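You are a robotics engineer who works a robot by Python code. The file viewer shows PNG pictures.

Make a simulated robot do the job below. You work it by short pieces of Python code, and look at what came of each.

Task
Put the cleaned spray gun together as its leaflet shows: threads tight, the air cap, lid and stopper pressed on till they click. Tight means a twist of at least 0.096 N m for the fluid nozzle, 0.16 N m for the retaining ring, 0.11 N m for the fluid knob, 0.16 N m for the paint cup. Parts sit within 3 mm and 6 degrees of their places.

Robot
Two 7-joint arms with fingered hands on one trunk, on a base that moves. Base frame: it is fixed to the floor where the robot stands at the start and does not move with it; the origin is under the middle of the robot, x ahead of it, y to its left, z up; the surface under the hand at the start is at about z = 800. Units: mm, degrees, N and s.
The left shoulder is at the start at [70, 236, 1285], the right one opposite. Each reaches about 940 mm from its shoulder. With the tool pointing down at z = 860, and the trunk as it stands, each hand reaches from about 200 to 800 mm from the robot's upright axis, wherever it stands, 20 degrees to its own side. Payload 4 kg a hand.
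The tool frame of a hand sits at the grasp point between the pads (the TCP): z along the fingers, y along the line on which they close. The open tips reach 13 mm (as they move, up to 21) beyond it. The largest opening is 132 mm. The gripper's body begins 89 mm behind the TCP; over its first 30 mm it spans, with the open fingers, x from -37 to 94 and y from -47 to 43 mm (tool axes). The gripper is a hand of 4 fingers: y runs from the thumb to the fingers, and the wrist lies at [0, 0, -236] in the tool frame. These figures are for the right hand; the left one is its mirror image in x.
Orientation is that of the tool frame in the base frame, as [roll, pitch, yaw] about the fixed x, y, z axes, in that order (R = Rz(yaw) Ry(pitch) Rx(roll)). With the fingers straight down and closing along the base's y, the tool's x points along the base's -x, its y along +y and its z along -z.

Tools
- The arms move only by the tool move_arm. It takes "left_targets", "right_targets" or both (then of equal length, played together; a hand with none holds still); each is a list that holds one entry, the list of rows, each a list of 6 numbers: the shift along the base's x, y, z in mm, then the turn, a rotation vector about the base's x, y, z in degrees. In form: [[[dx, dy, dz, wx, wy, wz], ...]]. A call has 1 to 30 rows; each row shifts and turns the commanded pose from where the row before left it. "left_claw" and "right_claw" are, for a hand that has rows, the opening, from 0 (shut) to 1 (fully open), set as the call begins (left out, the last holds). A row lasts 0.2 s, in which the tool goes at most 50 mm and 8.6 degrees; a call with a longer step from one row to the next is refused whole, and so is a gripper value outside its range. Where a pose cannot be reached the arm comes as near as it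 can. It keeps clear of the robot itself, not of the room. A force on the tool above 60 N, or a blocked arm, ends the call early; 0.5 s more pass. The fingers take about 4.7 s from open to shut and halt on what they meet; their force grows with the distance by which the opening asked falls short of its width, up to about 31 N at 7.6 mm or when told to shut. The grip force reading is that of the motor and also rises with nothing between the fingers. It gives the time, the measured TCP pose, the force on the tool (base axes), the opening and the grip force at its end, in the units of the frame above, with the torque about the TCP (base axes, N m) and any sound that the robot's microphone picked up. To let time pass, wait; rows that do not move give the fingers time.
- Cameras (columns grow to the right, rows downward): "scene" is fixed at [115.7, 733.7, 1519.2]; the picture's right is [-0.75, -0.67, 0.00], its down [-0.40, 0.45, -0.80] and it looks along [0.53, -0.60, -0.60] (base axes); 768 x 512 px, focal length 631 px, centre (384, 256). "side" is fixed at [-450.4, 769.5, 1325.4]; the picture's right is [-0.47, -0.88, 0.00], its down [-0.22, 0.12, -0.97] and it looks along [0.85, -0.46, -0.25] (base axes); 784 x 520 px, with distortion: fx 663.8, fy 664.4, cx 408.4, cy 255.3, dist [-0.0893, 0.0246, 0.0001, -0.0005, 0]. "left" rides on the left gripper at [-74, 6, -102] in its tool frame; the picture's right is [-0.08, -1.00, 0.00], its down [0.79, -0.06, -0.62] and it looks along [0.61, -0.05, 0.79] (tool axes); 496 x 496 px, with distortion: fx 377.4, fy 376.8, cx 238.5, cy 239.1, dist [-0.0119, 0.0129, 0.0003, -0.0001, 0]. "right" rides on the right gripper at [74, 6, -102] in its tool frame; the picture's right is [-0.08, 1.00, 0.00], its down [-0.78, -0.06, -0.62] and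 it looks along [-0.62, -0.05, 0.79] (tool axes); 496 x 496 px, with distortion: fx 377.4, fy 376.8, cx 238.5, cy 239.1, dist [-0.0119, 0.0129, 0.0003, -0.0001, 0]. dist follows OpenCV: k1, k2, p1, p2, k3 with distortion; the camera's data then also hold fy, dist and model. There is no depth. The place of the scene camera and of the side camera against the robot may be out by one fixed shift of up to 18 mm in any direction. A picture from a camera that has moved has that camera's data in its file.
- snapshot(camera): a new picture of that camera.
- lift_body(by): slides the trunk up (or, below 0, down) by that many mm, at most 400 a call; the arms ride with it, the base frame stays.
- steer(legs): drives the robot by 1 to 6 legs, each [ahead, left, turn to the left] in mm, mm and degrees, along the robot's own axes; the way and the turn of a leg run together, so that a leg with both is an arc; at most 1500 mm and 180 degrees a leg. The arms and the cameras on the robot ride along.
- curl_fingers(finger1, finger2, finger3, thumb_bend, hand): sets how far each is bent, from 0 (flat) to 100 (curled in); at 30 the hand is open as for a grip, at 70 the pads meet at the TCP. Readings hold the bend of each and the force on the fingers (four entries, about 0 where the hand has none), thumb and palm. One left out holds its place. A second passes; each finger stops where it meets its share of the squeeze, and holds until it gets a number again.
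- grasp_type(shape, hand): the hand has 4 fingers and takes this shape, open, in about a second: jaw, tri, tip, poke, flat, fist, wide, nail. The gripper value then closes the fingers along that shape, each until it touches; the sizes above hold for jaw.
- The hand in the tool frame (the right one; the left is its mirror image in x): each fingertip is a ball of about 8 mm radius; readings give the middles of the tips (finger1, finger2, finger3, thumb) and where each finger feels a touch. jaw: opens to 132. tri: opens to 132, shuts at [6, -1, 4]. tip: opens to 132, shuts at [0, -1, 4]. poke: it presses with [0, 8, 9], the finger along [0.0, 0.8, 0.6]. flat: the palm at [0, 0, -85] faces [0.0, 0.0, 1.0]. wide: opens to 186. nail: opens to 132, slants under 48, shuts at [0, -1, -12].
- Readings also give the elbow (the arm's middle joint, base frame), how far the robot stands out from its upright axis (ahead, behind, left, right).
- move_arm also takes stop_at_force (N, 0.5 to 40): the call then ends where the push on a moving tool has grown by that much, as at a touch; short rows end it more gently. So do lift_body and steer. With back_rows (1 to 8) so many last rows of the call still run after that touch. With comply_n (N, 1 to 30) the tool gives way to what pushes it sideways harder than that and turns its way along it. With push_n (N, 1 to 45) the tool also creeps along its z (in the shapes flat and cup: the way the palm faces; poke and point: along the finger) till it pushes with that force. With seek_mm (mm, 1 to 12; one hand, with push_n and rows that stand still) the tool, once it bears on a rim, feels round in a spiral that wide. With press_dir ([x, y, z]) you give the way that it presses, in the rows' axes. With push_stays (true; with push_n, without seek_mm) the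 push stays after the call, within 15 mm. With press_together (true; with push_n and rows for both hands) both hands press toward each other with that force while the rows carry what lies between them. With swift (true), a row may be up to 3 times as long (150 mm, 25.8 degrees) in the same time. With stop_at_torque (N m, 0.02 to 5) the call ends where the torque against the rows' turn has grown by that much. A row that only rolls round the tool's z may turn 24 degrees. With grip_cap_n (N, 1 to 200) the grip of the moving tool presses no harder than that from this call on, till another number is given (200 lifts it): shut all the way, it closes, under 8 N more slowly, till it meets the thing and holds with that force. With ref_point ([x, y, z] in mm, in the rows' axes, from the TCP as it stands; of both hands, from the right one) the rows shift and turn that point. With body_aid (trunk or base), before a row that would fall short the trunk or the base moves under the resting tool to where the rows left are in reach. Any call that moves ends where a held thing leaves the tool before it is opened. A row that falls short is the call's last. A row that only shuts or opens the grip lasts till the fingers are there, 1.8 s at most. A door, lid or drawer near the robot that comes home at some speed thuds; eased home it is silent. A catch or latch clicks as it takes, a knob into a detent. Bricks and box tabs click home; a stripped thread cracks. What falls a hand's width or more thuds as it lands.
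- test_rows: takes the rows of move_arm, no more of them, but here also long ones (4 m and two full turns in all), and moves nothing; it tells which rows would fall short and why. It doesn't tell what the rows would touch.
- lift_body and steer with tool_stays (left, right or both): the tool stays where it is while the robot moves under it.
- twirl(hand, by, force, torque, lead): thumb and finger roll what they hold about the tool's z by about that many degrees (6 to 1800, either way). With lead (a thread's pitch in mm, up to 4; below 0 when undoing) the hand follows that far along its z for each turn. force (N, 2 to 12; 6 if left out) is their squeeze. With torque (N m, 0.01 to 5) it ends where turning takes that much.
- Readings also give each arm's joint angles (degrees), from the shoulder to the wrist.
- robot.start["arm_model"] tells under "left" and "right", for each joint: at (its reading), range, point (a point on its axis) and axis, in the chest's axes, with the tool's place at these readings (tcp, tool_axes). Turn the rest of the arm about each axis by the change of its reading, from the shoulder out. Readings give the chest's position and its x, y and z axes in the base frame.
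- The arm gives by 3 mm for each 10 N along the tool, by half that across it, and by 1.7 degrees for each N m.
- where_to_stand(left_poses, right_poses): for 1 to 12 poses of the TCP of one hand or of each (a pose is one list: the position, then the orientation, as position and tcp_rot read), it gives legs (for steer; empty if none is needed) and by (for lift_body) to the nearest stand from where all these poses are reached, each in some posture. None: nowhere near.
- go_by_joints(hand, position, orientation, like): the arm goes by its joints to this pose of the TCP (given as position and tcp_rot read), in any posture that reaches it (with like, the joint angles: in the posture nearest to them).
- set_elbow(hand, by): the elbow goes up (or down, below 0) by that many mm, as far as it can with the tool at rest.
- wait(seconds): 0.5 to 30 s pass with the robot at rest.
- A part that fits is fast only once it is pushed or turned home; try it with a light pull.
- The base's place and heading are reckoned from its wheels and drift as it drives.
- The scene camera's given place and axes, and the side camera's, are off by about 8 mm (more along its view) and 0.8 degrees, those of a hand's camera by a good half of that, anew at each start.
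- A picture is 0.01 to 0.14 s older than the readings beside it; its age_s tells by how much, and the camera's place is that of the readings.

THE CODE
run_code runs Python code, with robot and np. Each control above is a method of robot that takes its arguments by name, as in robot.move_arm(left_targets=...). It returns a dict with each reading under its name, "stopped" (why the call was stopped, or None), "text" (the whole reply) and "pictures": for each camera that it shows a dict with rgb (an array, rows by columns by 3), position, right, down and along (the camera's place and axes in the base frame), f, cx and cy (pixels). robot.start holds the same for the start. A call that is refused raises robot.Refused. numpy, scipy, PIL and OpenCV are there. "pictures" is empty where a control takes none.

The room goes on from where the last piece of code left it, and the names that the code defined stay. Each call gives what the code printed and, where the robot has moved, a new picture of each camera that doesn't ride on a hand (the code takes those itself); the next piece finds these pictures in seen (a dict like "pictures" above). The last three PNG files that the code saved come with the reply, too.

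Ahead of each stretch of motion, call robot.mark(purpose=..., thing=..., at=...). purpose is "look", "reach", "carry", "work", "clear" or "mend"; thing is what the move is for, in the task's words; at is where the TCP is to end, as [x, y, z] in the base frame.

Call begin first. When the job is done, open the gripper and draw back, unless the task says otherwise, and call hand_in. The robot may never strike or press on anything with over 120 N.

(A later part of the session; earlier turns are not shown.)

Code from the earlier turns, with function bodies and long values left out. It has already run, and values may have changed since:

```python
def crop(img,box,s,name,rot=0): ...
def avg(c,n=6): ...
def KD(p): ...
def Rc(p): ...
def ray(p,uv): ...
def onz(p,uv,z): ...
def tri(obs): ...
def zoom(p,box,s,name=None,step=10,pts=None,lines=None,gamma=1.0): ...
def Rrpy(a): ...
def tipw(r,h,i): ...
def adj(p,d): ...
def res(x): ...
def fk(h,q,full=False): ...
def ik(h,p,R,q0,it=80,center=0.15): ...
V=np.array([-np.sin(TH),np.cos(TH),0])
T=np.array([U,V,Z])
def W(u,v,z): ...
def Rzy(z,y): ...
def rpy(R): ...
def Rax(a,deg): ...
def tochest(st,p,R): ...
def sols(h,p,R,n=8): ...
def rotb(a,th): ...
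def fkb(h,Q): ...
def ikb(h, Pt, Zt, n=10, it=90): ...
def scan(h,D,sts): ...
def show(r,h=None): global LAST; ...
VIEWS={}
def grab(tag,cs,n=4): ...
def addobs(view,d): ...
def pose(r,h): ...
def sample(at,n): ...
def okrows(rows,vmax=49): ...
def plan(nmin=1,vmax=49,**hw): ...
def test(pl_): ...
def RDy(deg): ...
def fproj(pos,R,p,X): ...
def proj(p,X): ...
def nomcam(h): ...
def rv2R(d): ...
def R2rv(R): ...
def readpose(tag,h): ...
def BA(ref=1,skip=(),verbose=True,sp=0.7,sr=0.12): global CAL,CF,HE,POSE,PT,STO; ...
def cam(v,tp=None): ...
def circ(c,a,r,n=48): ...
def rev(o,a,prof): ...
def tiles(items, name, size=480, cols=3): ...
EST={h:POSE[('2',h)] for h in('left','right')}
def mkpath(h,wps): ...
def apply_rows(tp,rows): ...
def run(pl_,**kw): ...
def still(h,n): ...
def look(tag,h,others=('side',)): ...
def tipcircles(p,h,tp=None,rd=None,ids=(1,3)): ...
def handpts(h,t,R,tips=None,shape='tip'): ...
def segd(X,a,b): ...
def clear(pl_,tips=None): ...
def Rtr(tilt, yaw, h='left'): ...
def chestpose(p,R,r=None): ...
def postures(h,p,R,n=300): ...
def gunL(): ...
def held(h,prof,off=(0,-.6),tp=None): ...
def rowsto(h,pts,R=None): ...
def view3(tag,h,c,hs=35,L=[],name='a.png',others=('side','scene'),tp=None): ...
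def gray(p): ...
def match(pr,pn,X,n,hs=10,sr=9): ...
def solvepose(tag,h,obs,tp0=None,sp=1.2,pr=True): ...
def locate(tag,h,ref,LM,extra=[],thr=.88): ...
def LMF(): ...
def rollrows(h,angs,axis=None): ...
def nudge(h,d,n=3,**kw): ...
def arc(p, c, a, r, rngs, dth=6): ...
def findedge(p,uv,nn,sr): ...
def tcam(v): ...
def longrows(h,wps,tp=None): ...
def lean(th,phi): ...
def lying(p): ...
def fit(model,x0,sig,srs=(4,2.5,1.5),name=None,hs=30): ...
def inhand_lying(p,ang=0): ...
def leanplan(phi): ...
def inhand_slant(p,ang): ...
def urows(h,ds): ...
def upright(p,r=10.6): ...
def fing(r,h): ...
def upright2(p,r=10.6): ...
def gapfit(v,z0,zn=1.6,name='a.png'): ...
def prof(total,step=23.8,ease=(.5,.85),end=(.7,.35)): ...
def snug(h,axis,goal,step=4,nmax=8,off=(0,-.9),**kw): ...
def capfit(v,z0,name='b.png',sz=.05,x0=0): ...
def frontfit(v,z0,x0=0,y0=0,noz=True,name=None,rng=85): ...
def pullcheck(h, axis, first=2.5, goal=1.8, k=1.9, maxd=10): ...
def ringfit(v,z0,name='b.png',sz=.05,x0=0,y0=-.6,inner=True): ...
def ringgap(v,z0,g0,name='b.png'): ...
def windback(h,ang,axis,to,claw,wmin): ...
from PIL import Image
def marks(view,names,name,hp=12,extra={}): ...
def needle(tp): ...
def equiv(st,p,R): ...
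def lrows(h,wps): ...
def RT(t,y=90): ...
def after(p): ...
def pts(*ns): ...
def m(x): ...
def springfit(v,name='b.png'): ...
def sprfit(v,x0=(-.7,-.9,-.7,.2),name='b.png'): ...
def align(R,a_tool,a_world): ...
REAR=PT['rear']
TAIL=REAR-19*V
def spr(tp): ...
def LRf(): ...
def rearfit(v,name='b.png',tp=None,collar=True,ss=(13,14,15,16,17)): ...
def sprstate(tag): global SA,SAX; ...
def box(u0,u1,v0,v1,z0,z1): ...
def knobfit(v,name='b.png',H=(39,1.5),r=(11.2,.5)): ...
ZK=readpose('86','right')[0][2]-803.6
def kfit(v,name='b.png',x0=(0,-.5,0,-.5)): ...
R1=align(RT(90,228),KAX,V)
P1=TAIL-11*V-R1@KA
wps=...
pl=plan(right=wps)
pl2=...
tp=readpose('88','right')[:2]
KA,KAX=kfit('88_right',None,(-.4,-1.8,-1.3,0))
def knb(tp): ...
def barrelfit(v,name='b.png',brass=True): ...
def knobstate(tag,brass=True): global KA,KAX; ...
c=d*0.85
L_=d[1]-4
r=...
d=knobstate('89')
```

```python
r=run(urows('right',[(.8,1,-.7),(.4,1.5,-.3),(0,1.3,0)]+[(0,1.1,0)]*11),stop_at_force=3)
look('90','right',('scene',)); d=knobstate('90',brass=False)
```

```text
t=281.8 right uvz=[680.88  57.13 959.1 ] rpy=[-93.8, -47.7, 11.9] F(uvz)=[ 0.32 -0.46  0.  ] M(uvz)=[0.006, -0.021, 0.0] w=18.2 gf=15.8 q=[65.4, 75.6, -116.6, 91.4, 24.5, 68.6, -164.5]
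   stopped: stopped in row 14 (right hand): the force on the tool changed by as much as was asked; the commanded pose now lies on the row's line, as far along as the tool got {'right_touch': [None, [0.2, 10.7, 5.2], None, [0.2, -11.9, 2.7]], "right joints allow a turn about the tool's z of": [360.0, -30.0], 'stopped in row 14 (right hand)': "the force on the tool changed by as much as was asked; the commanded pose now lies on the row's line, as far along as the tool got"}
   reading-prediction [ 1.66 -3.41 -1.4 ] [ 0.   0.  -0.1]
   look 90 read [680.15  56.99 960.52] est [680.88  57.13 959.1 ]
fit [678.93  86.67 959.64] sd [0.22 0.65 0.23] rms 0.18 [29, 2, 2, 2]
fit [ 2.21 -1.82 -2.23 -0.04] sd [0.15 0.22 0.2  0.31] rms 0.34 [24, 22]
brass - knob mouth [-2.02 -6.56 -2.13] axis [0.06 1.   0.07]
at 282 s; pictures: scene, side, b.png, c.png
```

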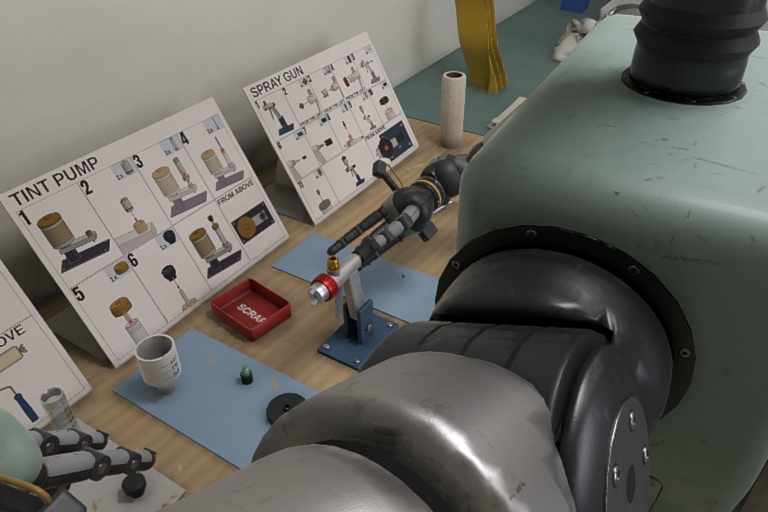

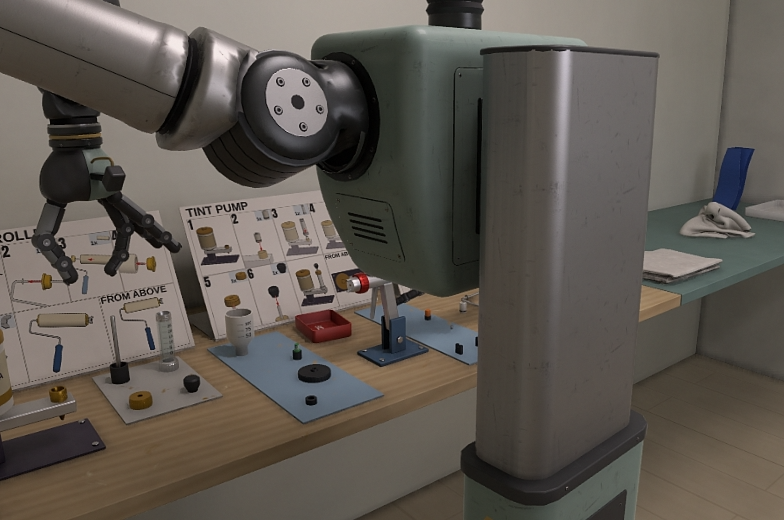

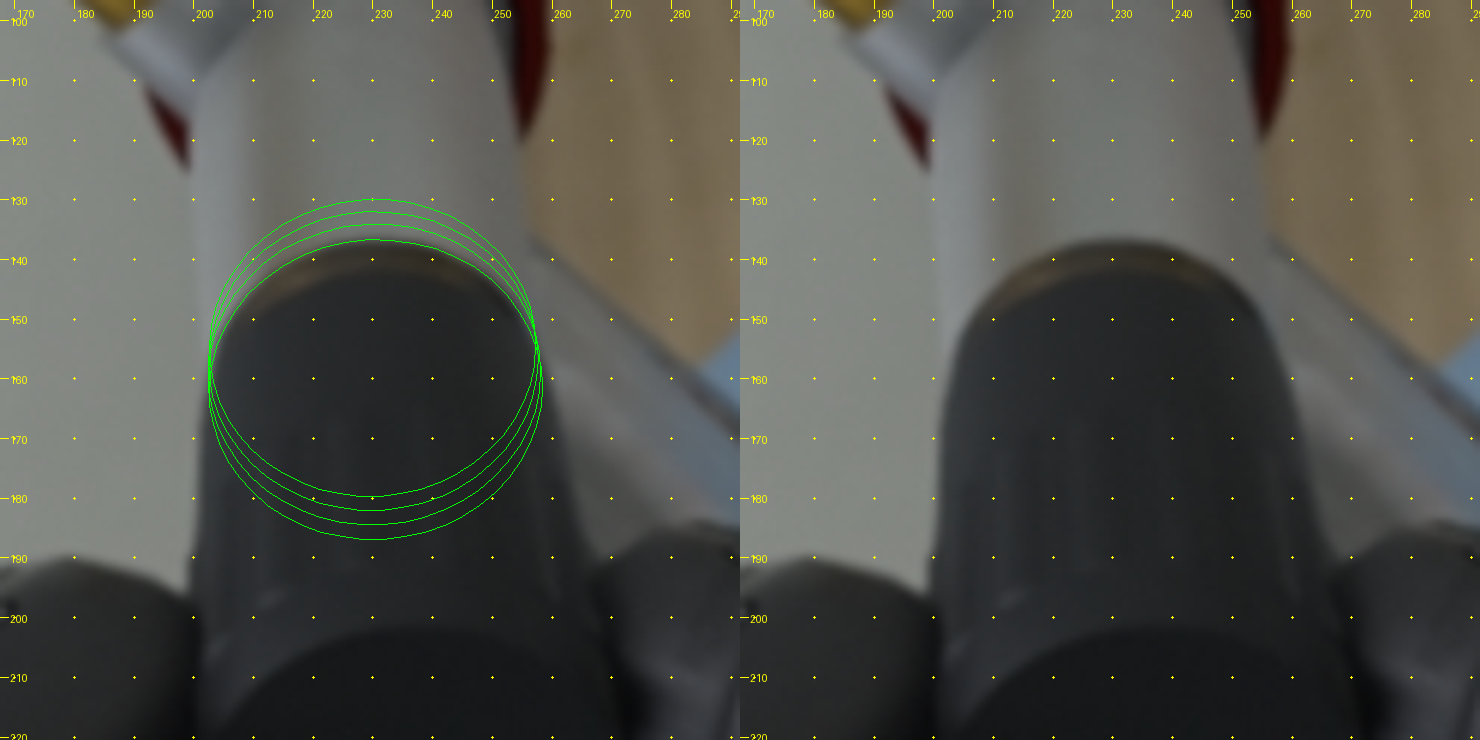

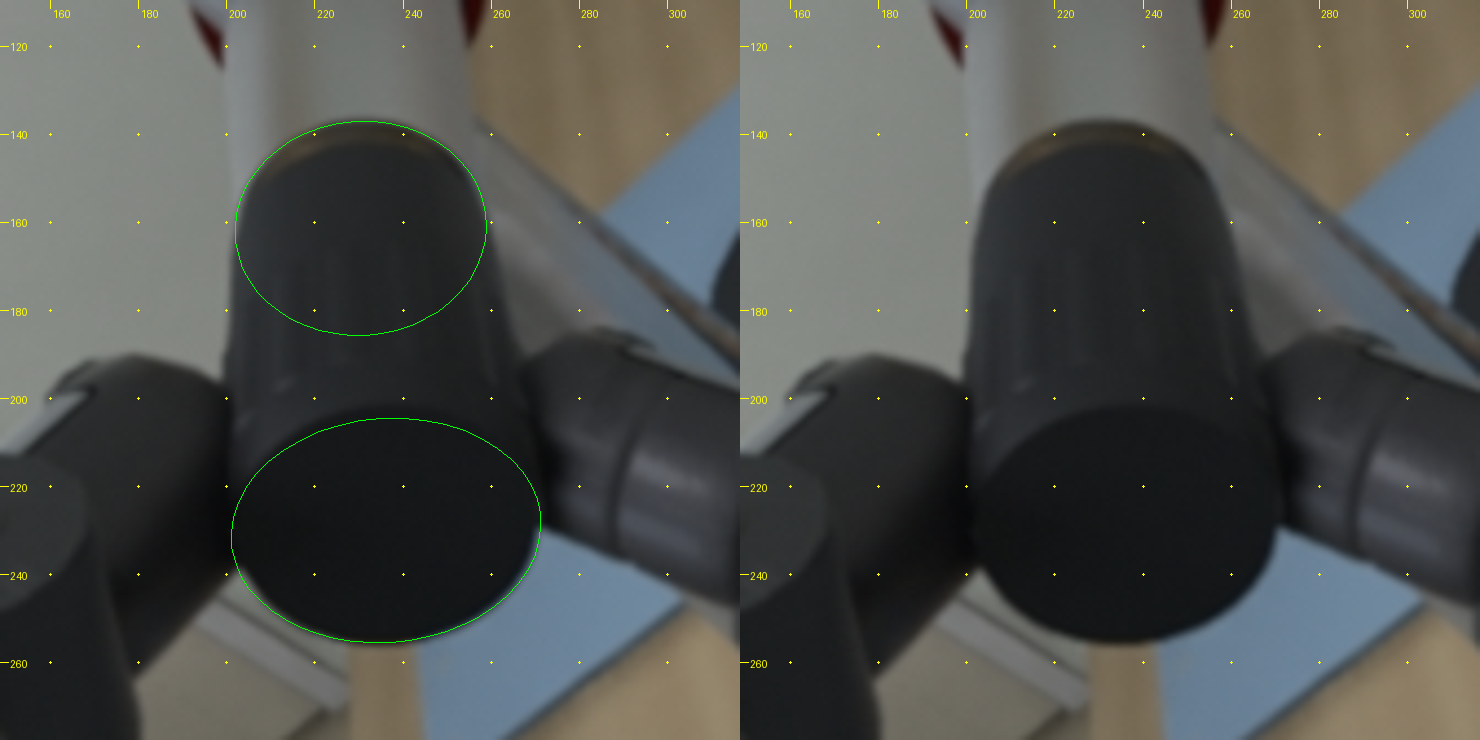

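```python
KA=np.array([-.5,-1.8,ZK]); KAX=np.array([.02,-.043,1]); KAX/=np.linalg.norm(KAX)
def kgap(v,name='b.png'):
    p=VIEWS[v]; g=p['rgb'].astype(float)
    zoom(p,(195,115,270,175),12,name,step=5,gamma=.7)
    print('rows 130..148 R',g[130:149,227:235,0].mean(1).round(0))
r=run(still('right',3),push_n=3,press_dir=list(map(float,V)))
look('91','right',()); kgap('91_right','a.png')
pl=rollrows('right',prof(355,step=20),V); test(pl)
try:
    r=run(pl,push_n=3,press_dir=list(map(float,V)),stop_at_torque=0.14,ref_point=list(EST['right'][1]@np.array([-1.1,-.3,0])))
    look('92','right',()); kgap('92_right'); fing(r,'right')
except robot.Refused as e: print('refused',e)
```

```text
t=282.7 right uvz=[680.9   57.23 959.1 ] rpy=[-93.7, -47.7, 11.9] F(uvz)=[ 0.44 -2.62  0.5 ] M(uvz)=[0.021, 0.006, 0.0] w=18.2 gf=15.8 q=[65.5, 75.6, -116.6, 91.4, 24.5, 68.5, -164.6]
   stopped: None {'left_mean force': [-0.02, 0.16, -0.14], 'right_mean force': [0.36, -1.9, -0.41], 'right_touch': [None, [-0.4, 11.3, 5.4], None, [0.5, -11.3, 3.4]], "right joints allow a turn about the tool's z of": [360.0, -30.0]}
   reading-prediction [0.02 0.1  0.  ] [0.07 0.   0.07]
   look 91 read [680.15  57.15 960.56] est [680.9   57.23 959.1 ]
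rows 130..148 R [114. 114. 114. 114. 114. 114. 106.  80.  56.  52.  54.  54.  49.  42.  38.  37.  37.  37.  37.]
rows 20 every row is in reach
right fingertips at the last pose, as now bent (base frame): [[733.0, 193.0, 931.0], [671.0, 185.0, 950.0], [716.0, 183.0, 888.0], [644.0, 179.0, 971.0]]
t=287.1 right uvz=[680.03  59.21 960.9 ] rpy=[-94.1, -52.4, 12.5] F(uvz)=[-0.67 -2.01  0.3 ] M(uvz)=[0.008, -0.012, 0.01] w=17.9 gf=15.9 q=[9.2, 62.5, -22.8, 85.1, -65.9, 61.1, 135.9]
   stopped: None {'right_touch': [None, [0.3, 11.6, 4.8], None, [1.4, -12.0, 3.4]], "right joints allow a turn about the tool's z of": [40.0, -360.0]}
   reading-prediction [-0.86  1.98  1.8 ] [-0.11  0.29  0.29]
   look 92 read [679.36  59.36 961.12] est [680.03  59.21 960.9 ]
rows 130..148 R [111. 111. 112. 111. 111. 112. 112. 104.  74.  48.  45.  46.  42.  38.  37.  37.  37.  37.  37.]
   tips [[22.9, 77.5, 3.9], [-0.6, 15.3, 5.3], [-23.5, 88.5, -0.6], [0.5, -17.4, 2.4]] [27.0, 66.0, 15.0, 64.0] [0.1, 15.9, 0.1, 0.0, 16.4, 0.0]
at 287 s; pictures: scene, side, a.png, b.png
```

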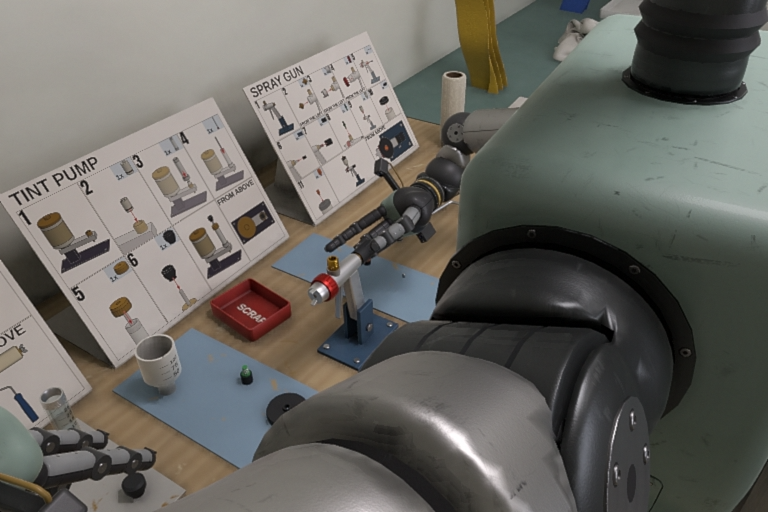

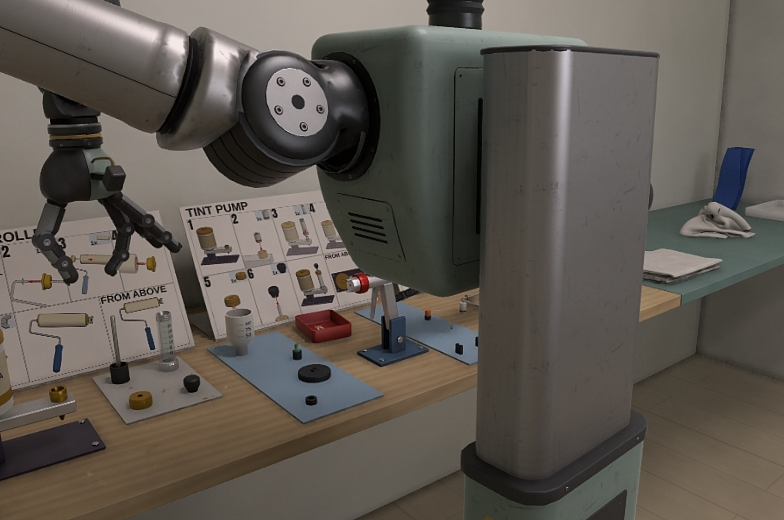

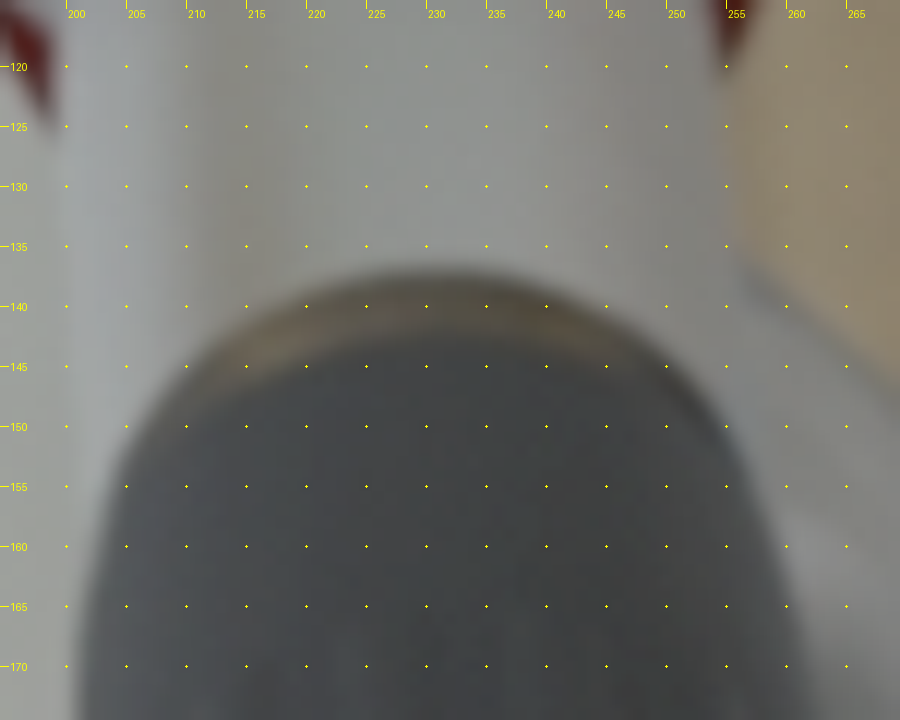

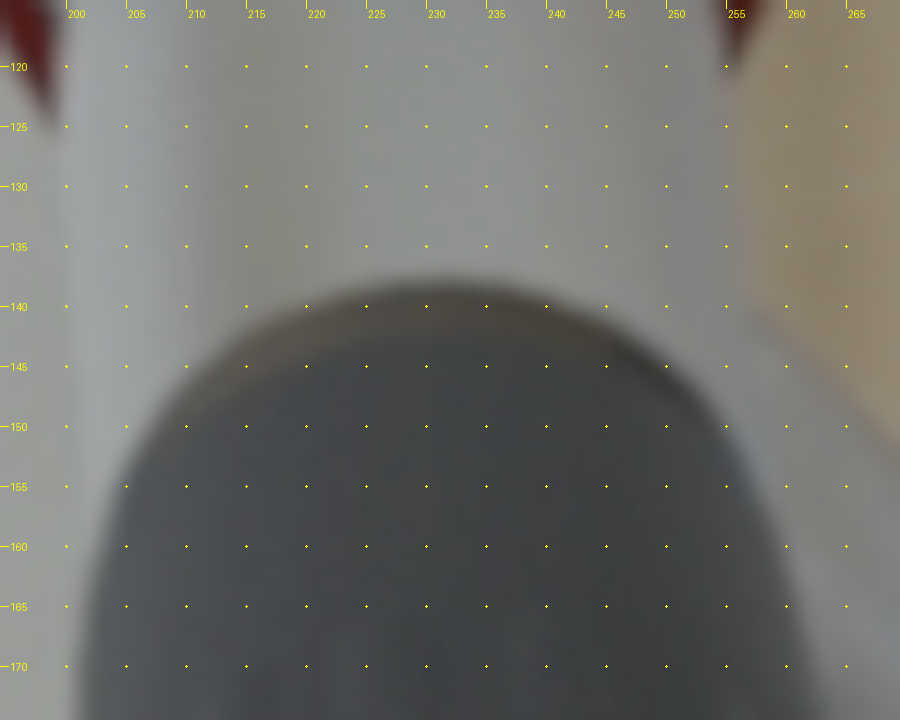

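```python
print('elbow',T@np.array(LAST['right_elbow']))
r=pullcheck('right',-V,first=2.8,goal=1.8,maxd=5)
look('93','right',()); kgap('93_right')
```

```text
elbow [ 391.07 -231.   1119.5 ]
t=288.0 right uvz=[680.16  58.78 961.  ] rpy=[-94.2, -52.6, 12.6] F(uvz)=[-0.03  1.53 -0.2 ] M(uvz)=[-0.004, -0.02, -0.04] w=17.8 gf=16.1 q=[9.5, 62.6, -23.1, 84.9, -65.9, 61.4, 135.4]
   stopped: None {'left_mean force': [0.43, 0.11, 0.25], 'right_mean force': [0.35, 1.86, -0.24], 'right_touch': [None, [-0.3, 11.2, 4.8], None, [-0.4, -12.4, 3.1]], "right joints allow a turn about the tool's z of": [40.0, -360.0]}
   reading-prediction [0.13 2.37 0.1 ] [-0.05 -0.2   0.02]
   pull 2.8 mm force -1.77
   look 93 read [680.34  58.32 960.67] est [680.05  56.65 960.91]
rows 130..148 R [120. 120. 120. 120. 120. 121. 118. 102.  71.  52.  50.  49.  45.  42.  40.  40.  40.  40.  40.]
at 288 s; pictures: scene, side, b.png
```

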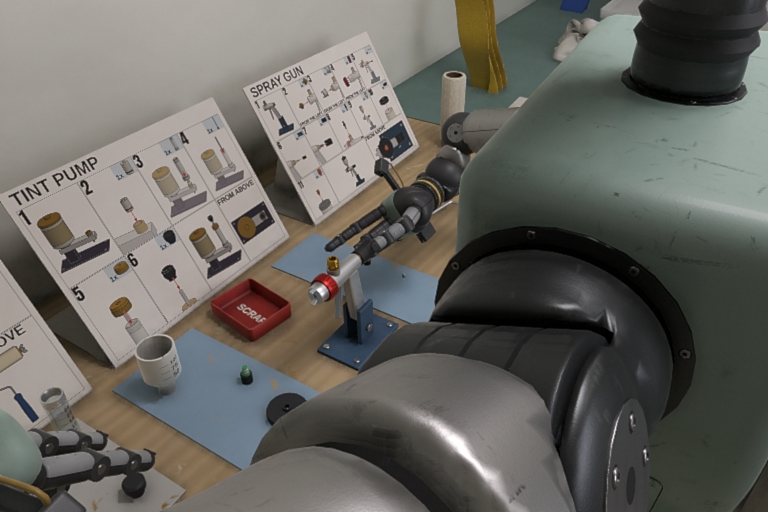

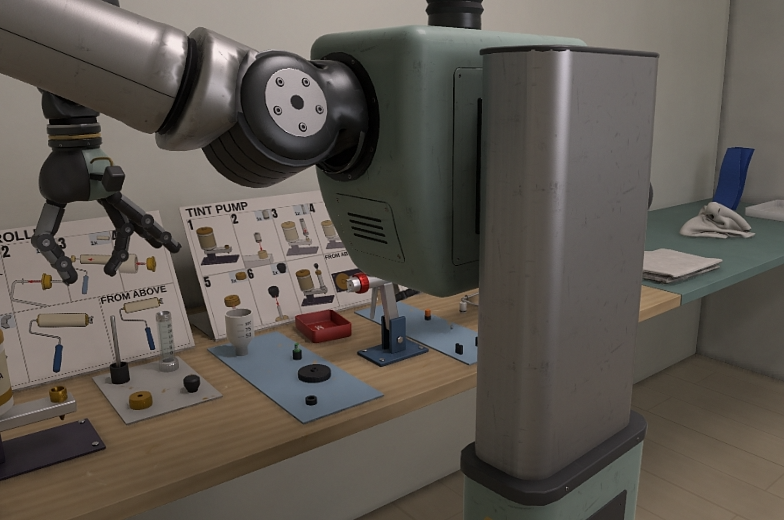

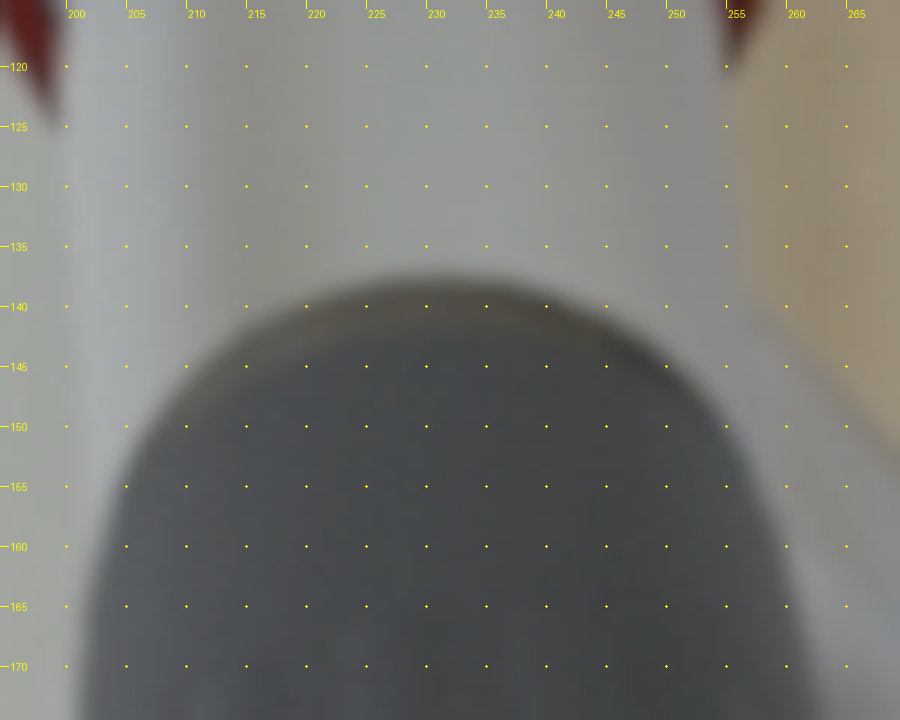

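```python
robot.mark(purpose='work',thing='fluid knob',at=list(map(float,W(679.7,60,960.7))))
r=windback('right',370,V,W(679.8,58.6,960.7),0.27,32)
look('94','right',())
def kopen(tag,z0,name='b.png'):
    p=tcam(tag+'_right'); ax=readpose(tag,'right')[1].T@V
    def m(x):
        b=np.array(x); return [(p,b,ax,11.3,[(95,265)]),(p,b+20*ax,ax,11.75,[(-90,-90),(90,90)])]
    x=fit(m,[-1,0,z0],[3,3,.1],srs=(8,4,2),name=name,hs=30); return x
z0=(98.5-3.6-39.4)-readpose('94','right')[0]@V; print(z0); x=kopen('94',z0)
```

```text
t=290.1 right uvz=[679.33  55.88 961.4 ] rpy=[-94.1, -52.8, 12.4] F(uvz)=[0.09 0.49 0.6 ] M(uvz)=[0.012, 0.008, 0.0] w=37.0 gf=0.1 q=[9.5, 62.7, -23.2, 84.8, -65.9, 61.5, 135.2]
   stopped: None {'left_mean force': [-0.09, 0.01, -0.09], 'right_mean force': [-0.06, 0.46, -0.25], "right joints allow a turn about the tool's z of": [40.0, -360.0]}
   reading-prediction [-0.71 -0.77  0.49] [ 0.04 -0.3  -0.11]
every row is in reach
right fingertips at the last pose, as now bent (base frame): [[759.0, 182.0, 935.0], [681.0, 186.0, 948.0], [742.0, 175.0, 893.0], [634.0, 178.0, 973.0]]
t=294.2 right uvz=[681.16  58.7  958.7 ] rpy=[-95.2, -62.7, 13.4] F(uvz)=[0.43 0.13 1.  ] M(uvz)=[-0.027, -0.036, -0.04] w=37.0 gf=0.1 q=[70.5, 73.8, -125.5, 90.5, 33.9, 67.4, -174.0]
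   stopped: None {"right joints allow a turn about the tool's z of": [360.0, -10.0]}
   reading-prediction [ 1.36  0.1  -2.  ] [-0.1  -0.07  0.  ]
   look 94 read [680.37  58.99 959.2 ] est [680.28  58.64 960.  ]
-3.489327461748516
fit [-1.36 -1.47 -3.48] sd [0.15 0.12 0.1 ] rms 0.25 [29, 1]
at 294 s; pictures: scene, side, b.png
```

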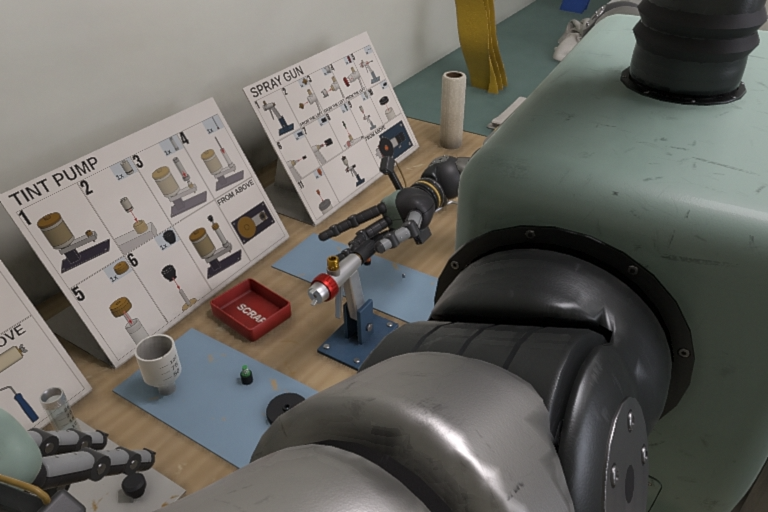

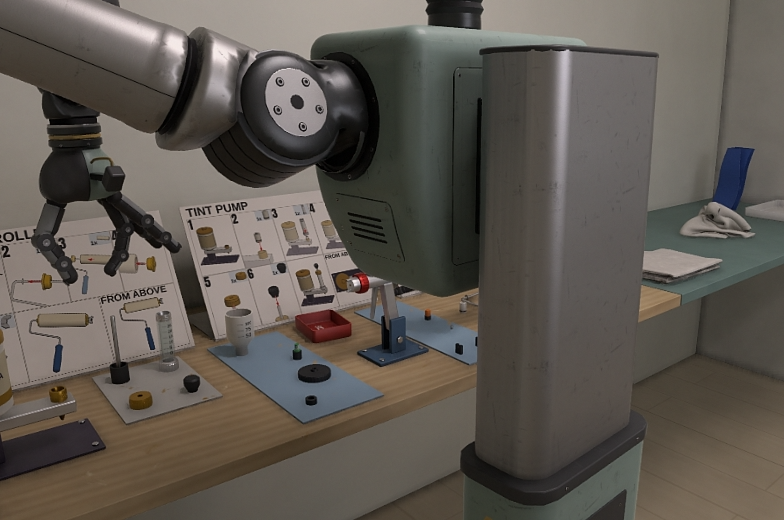

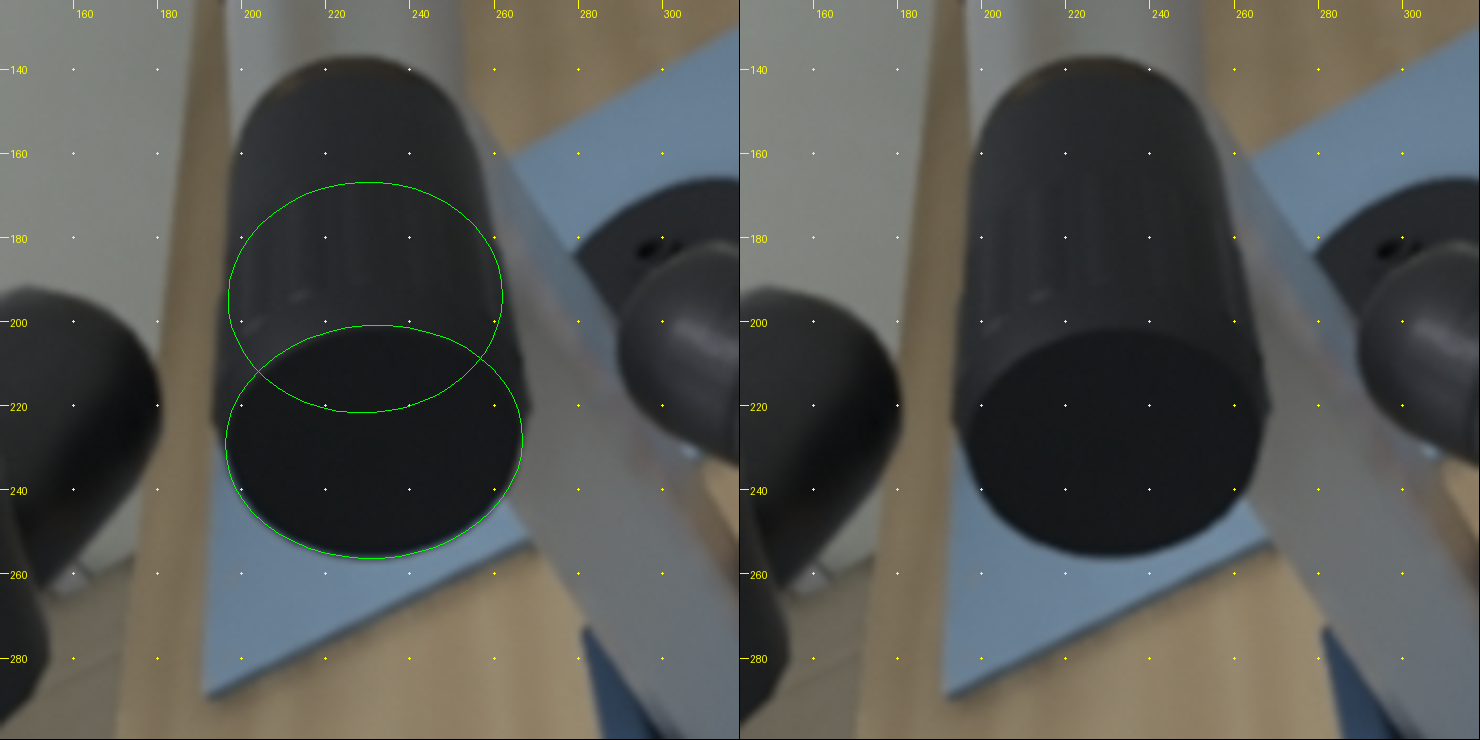

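```python
def kstroke(x,ang,step=20,tq=0.12,cap=16):
    d=T@(EST['right'][1]@np.array([(x[0]+.3)*.65,(x[1]+.2)*.65,0])); d[1]=0
    r=nudge('right',tuple(d),n=5,right_claw=0,grip_cap_n=cap)
    assert 16<r['right_gripper_width']<24
    pl=rollrows('right',prof(ang,step=step),V); tx=robot.test_rows(**pl)['text']; assert tx.startswith('every'),tx
    return run(pl,push_n=2,press_dir=list(map(float,V)),stop_at_torque=tq,ref_point=list(EST['right'][1]@np.array([-.5,-.3,0])))
r=kstroke(x,385)
look('95','right',()); kgap('95_right'); fing(r,'right')
```

```text
t=296.0 right uvz=[680.69  58.89 958.7 ] rpy=[-94.8, -62.5, 13.1] F(uvz)=[ 1.26 -0.33  0.4 ] M(uvz)=[-0.009, 0.063, 0.0] w=18.4 gf=16.1 q=[70.2, 73.8, -125.2, 90.5, 33.9, 67.4, -173.8]
   stopped: None {'left_mean force': [0.06, -0.15, 0.07], 'right_mean force': [0.2, 0.17, 0.05], 'right_touch': [None, [0.3, 9.3, 4.7], None, [0.2, -11.9, 2.8]], "right joints allow a turn about the tool's z of": [360.0, -10.0]}
   reading-prediction [ 1.46  0.25 -1.06] [0.13 0.18 0.06]
   meanF uvz [0.23 0.13 0.05]
t=300.6 right uvz=[679.23  59.26 959.3 ] rpy=[-93.4, -37.3, 11.9] F(uvz)=[ 0.84 -2.69  0.1 ] M(uvz)=[-0.013, -0.018, -0.02] w=17.3 gf=15.7 q=[10.6, 62.8, -24.8, 84.9, -65.5, 61.4, 150.9]
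   stopped: None {'right_touch': [None, [-0.2, 10.9, 5.1], None, [0.0, -11.9, 3.3]], "right joints allow a turn about the tool's z of": [30.0, -360.0]}
   reading-prediction [-0.14  0.59 -0.36] [-0.05  0.3  -0.08]
   look 95 read [679.3   59.91 960.2 ] est [679.23  59.26 959.3 ]
rows 130..148 R [110. 110. 110. 111. 110. 111. 111. 100.  66.  33.  27.  31.  33.  34.  34.  34.  33.  34.  33.]
   tips [[23.5, 77.5, 3.9], [0.3, 14.9, 5.4], [-22.7, 84.6, 2.6], [0.6, -18.4, 3.0]] [26.0, 66.0, 19.0, 64.0] [0.0, 14.6, 0.0, 0.0, 15.2, 0.0]
at 301 s; pictures: scene, side, b.png
```

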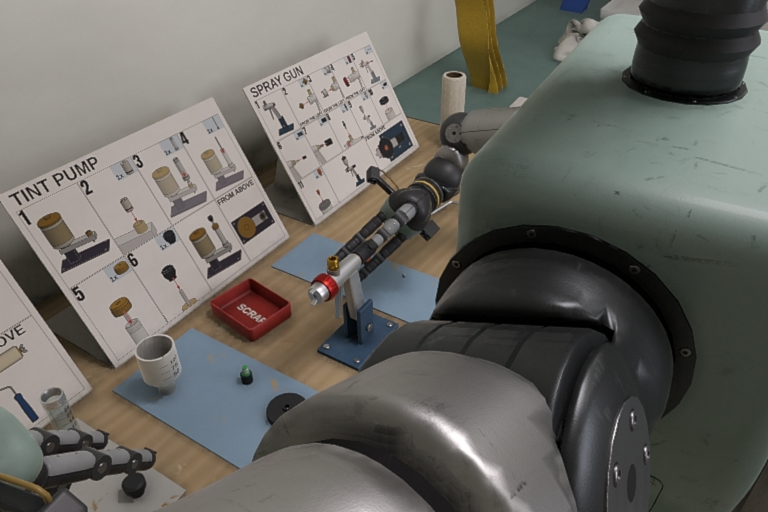

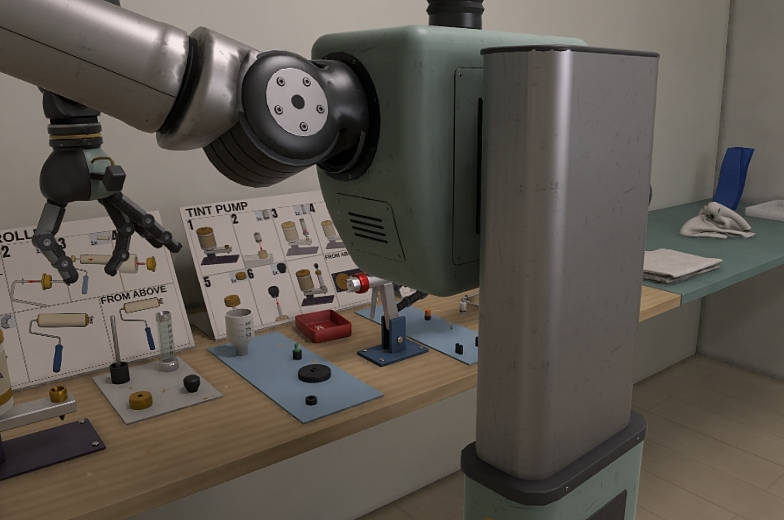

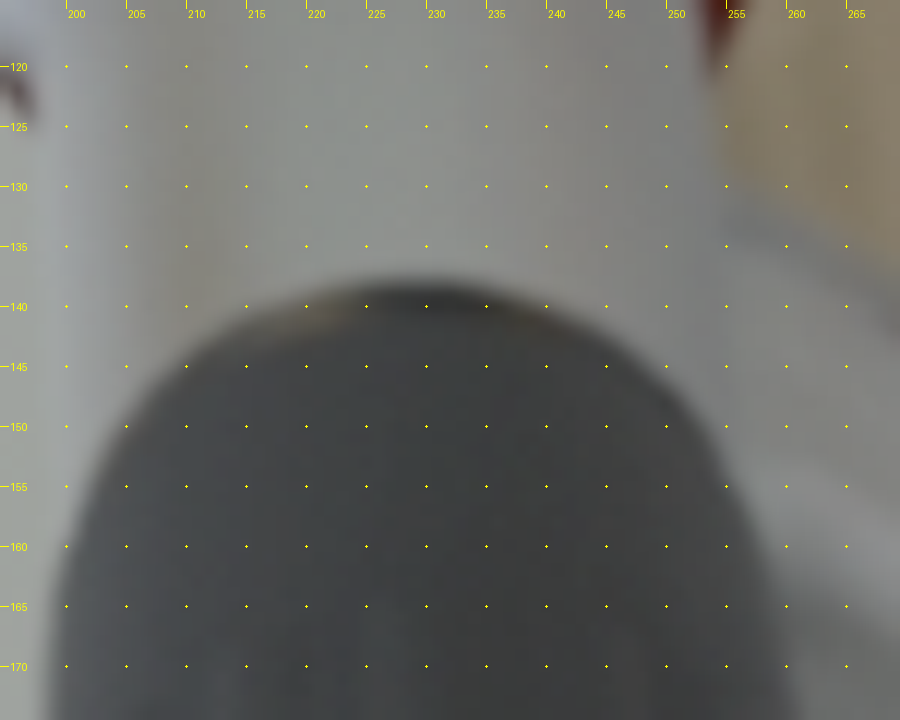

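```python
robot.mark(purpose='work',thing='fluid knob',at=list(map(float,W(679.5,60.5,960.5))))
r=windback('right',385,V,EST['right'][0]+W(0,-1.0,0.2),0.27,32)
look('96','right',())
z0=(98.5-2.5-39.4)-readpose('96','right')[0]@V; print(z0); x=kopen('96',z0,'a.png')
assert abs(x[0])<3 and abs(x[1])<3 and -6<z0<-.5
r=kstroke(x,385,step=15)
look('97','right',()); kgap('97_right'); fing(r,'right')
```

```text
t=302.4 right uvz=[679.11  61.41 958.8 ] rpy=[-93.2, -37.4, 11.9] F(uvz)=[-1.92  0.65 -1.2 ] M(uvz)=[0.008, -0.012, 0.01] w=35.4 gf=0.0 q=[10.6, 62.6, -24.8, 84.9, -65.3, 61.4, 150.7]
   stopped: None {'left_mean force': [0.16, -0.22, 0.02], 'right_mean force': [0.07, -1.01, 0.08], "right joints allow a turn about the tool's z of": [30.0, -360.0]}
   reading-prediction [-0.12  2.16 -0.5 ] [ 0.16 -0.1   0.12]
every row is in reach
right fingertips at the last pose, as now bent (base frame): [[760.0, 181.0, 934.0], [680.0, 188.0, 947.0], [737.0, 178.0, 894.0], [633.0, 179.0, 972.0]]
t=306.5 right uvz=[679.93  58.62 958.2 ] rpy=[-95.3, -63.1, 13.3] F(uvz)=[-0.34  0.37  0.8 ] M(uvz)=[-0.017, -0.038, 0.01] w=35.4 gf=0.1 q=[70.9, 73.7, -126.3, 90.6, 34.4, 67.1, -174.1]
   stopped: None {"right joints allow a turn about the tool's z of": [360.0, -10.0]}
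   reading-prediction [ 0.7   0.37 -1.3 ] [-0.17 -0.78 -0.21]
   look 96 read [679.75  59.13 958.76] est [679.47  58.38 959.05]
-2.5278538634733465
fit [-0.31 -0.84 -2.52] sd [0.14 0.12 0.1 ] rms 0.25 [29, 1]
t=308.8 right uvz=[678.7   59.15 959.2 ] rpy=[-95.2, -62.8, 13.2] F(uvz)=[ 0.69  0.99 -0.3 ] M(uvz)=[-0.029, -0.046, -0.03] w=18.7 gf=16.0 q=[71.2, 73.8, -126.5, 90.9, 34.3, 67.0, -173.9]
   stopped: None {'left_mean force': [0.01, -0.16, -0.12], 'right_mean force': [0.64, 1.27, -0.1], 'right_touch': [None, [-1.6, 11.8, 5.6], None, [2.8, -13.0, 3.3]], "right joints allow a turn about the tool's z of": [360.0, -10.0]}
   reading-prediction [-0.4   0.76 -0.03] [-0.05 -0.09 -0.12]
   meanF uvz [ 0.85  1.14 -0.1 ]
t=314.9 right uvz=[678.65  60.58 959.5 ] rpy=[-93.7, -37.4, 12.2] F(uvz)=[ 0.01 -3.35  1.  ] M(uvz)=[-0.002, -0.01, 0.02] w=18.9 gf=16.4 q=[10.7, 63.6, -25.8, 85.8, -63.1, 61.7, 152.4]
   stopped: None {'right_touch': [None, [-1.3, 10.8, 4.9], None, [0.8, -12.0, 2.6]], "right joints allow a turn about the tool's z of": [30.0, -360.0]}
   reading-prediction [-0.41  2.12  0.27] [-0.15  0.37  0.16]
   look 97 read [678.92  61.21 960.45] est [678.65  60.58 959.5 ]
rows 130..148 R [112. 112. 113. 113. 113. 113. 114. 115. 106.  73.  37.  29.  33.  35.  35.  35.  34.  34.  34.]
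   tips [[22.9, 78.4, 2.9], [0.3, 16.6, 4.3], [-23.5, 86.9, -0.1], [-0.5, -18.4, 3.1]] [27.0, 65.0, 16.0, 64.0] [0.0, 14.6, 0.1, 0.2, 15.0, 0.1]
at 315 s; pictures: scene, side, a.png, b.png
```

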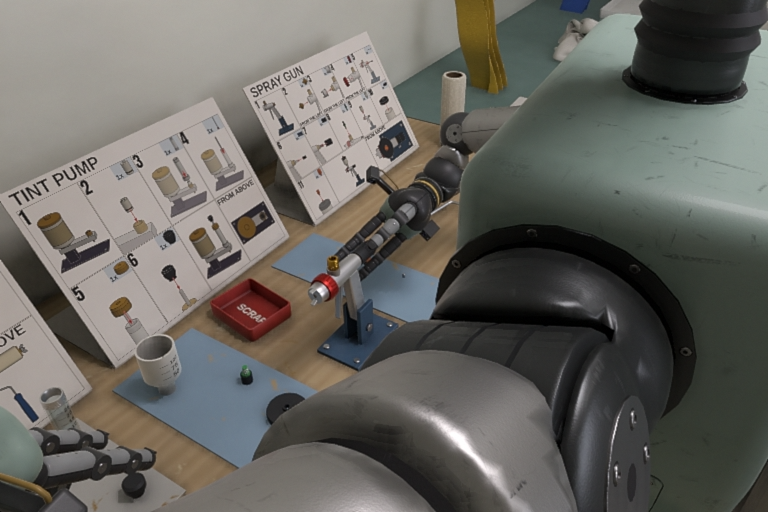

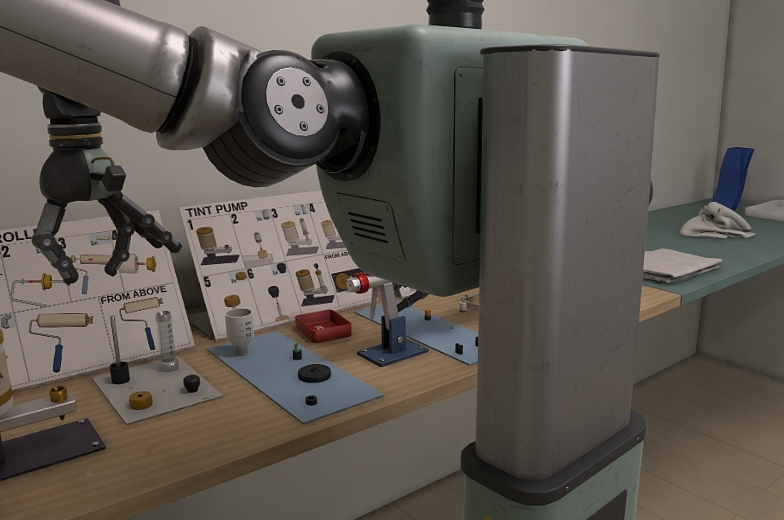

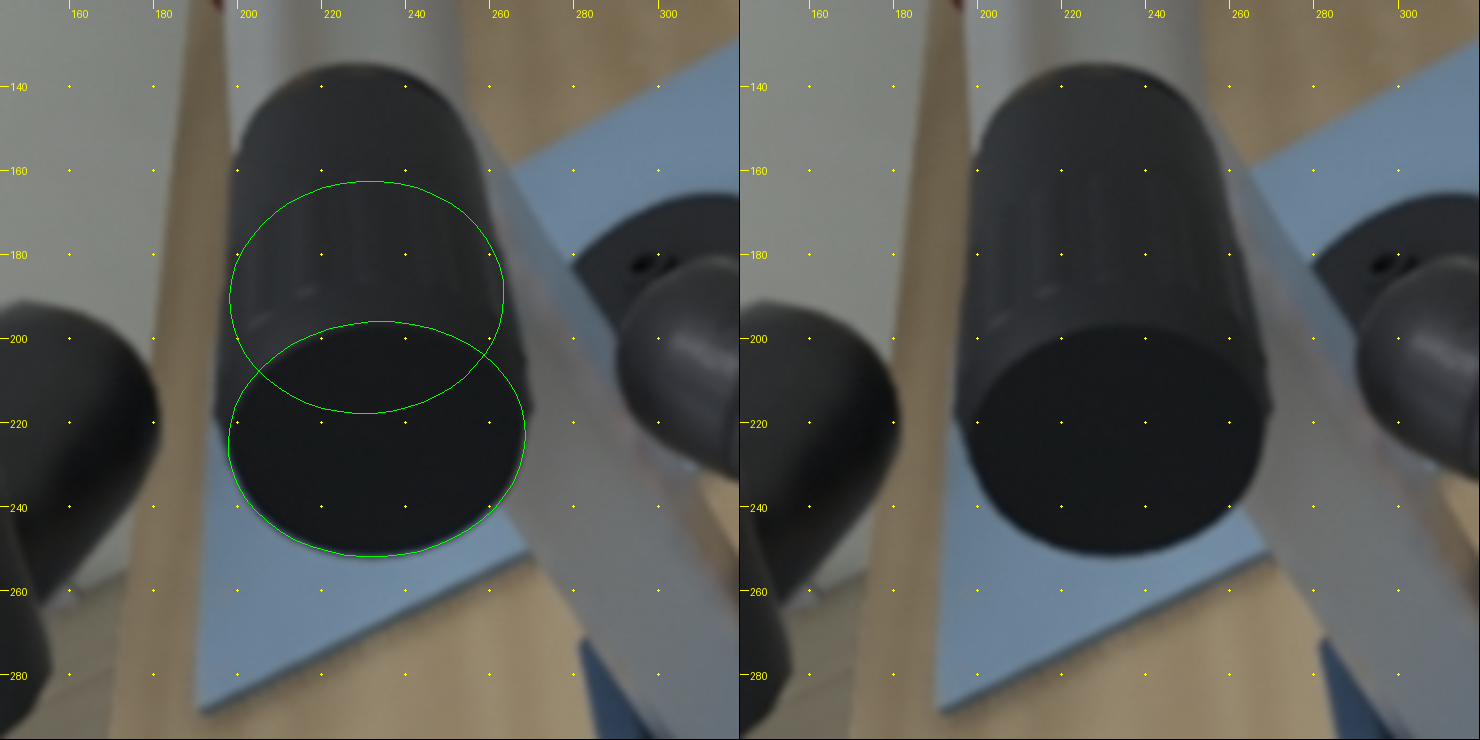

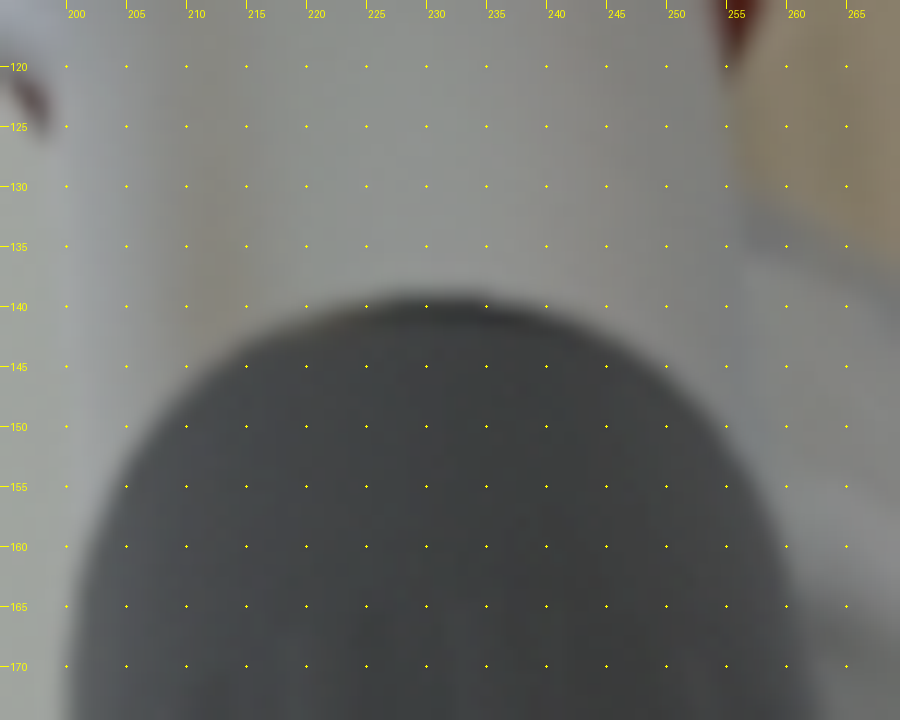

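```python
robot.mark(purpose='work',thing='fluid knob',at=list(map(float,W(679.3,61,960.3))))
r=windback('right',385,V,EST['right'][0]+W(0.1,-1.6,0.2),0.27,32)
look('98','right',())
z0=(98.5-1.4-39.4)-readpose('98','right')[0]@V; print(z0); x=kopen('98',z0,'a.png')
assert abs(x[0])<3 and abs(x[1])<3 and -6<z0<-.5
r=kstroke(x,385,step=15)
look('99','right',()); kgap('99_right'); fing(r,'right')
```

```text
t=317.0 right uvz=[679.48  62.36 960.2 ] rpy=[-93.4, -37.7, 11.9] F(uvz)=[-1.12 -0.    0.1 ] M(uvz)=[-0.008, 0.012, -0.02] w=36.1 gf=0.0 q=[10.9, 63.5, -26.2, 85.6, -63.0, 62.1, 151.8]
   stopped: None {'left_mean force': [0.0, 0.04, 0.08], 'right_mean force': [0.16, -0.78, 0.21], "right joints allow a turn about the tool's z of": [30.0, -360.0]}
   reading-prediction [0.83 1.78 0.7 ] [ 0.25 -0.29 -0.12]
every row is in reach
right fingertips at the last pose, as now bent (base frame): [[759.0, 182.0, 934.0], [679.0, 187.0, 947.0], [737.0, 179.0, 894.0], [632.0, 179.0, 972.0]]
t=321.1 right uvz=[679.5   60.22 959.1 ] rpy=[-95.3, -62.8, 13.2] F(uvz)=[-0.34  0.37 -0.9 ] M(uvz)=[-0.005, -0.03, 0.03] w=36.1 gf=0.2 q=[72.1, 73.9, -127.6, 91.2, 34.5, 66.6, -174.0]
   stopped: None {"right joints allow a turn about the tool's z of": [360.0, -10.0]}
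   reading-prediction [ 0.75  1.24 -0.6 ] [-0.01 -0.27 -0.23]
   look 98 read [679.63  60.29 960.04] est [679.02  59.41 959.49]
-2.5868819174791398
fit [-1.18  0.09 -2.58] sd [0.14 0.12 0.1 ] rms 0.21 [29, 0]
t=323.7 right uvz=[678.5  60.3 958.1] rpy=[-95.2, -62.6, 13.0] F(uvz)=[1.52 0.54 0.2 ] M(uvz)=[-0.005, 0.031, 0.01] w=16.7 gf=16.0 q=[71.6, 73.8, -127.3, 91.1, 34.7, 66.6, -173.7]
   stopped: None {'left_mean force': [0.21, 0.23, 0.02], 'right_mean force': [0.04, 0.56, 0.35], 'right_touch': [None, [1.6, 10.5, 5.0], None, [-0.5, -11.2, 3.7]], "right joints allow a turn about the tool's z of": [360.0, -10.0]}
   reading-prediction [-0.42  0.89 -0.8 ] [ 0.03  0.07 -0.23]
   meanF uvz [0.14 0.54 0.35]
t=329.0 right uvz=[679.1   61.92 960.3 ] rpy=[94.9, -78.7, -177.4] F(uvz)=[ 1.03 -0.49  0.7 ] M(uvz)=[0.011, 0.12, -0.03] w=16.2 gf=15.8 q=[8.0, 69.3, -33.2, 90.5, -39.0, 66.0, 103.2]
   stopped: stopped in row 25 (right hand): the torque grew by the amount asked; the commanded pose is now the measured one {'right_touch': [None, [-0.5, 11.2, 4.5], None, [0.2, -11.8, 3.5]], "right joints allow a turn about the tool's z of": [90.0, -330.0], 'stopped in row 25 (right hand)': 'the torque grew by the amount asked; the commanded pose is now the measured one'}
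   reading-prediction [0.22 2.42 1.48] [ -0.11 -63.54   0.11]
   look 99 read [679.56  61.56 960.35] est [679.1   61.92 960.3 ]
rows 130..148 R [110. 110. 110. 110. 110. 111. 112. 106.  82.  50.  41.  43.  43.  44.  44.  43.  44.  44.  44.]
   tips [[22.6, 77.7, 2.6], [-0.2, 15.9, 5.3], [-23.0, 79.5, 4.1], [-0.5, -18.2, 3.7]] [26.0, 66.0, 25.0, 64.0] [0.1, 16.3, 0.0, 0.1, 14.9, 0.0]
at 329 s; pictures: scene, side, a.png, b.png
```

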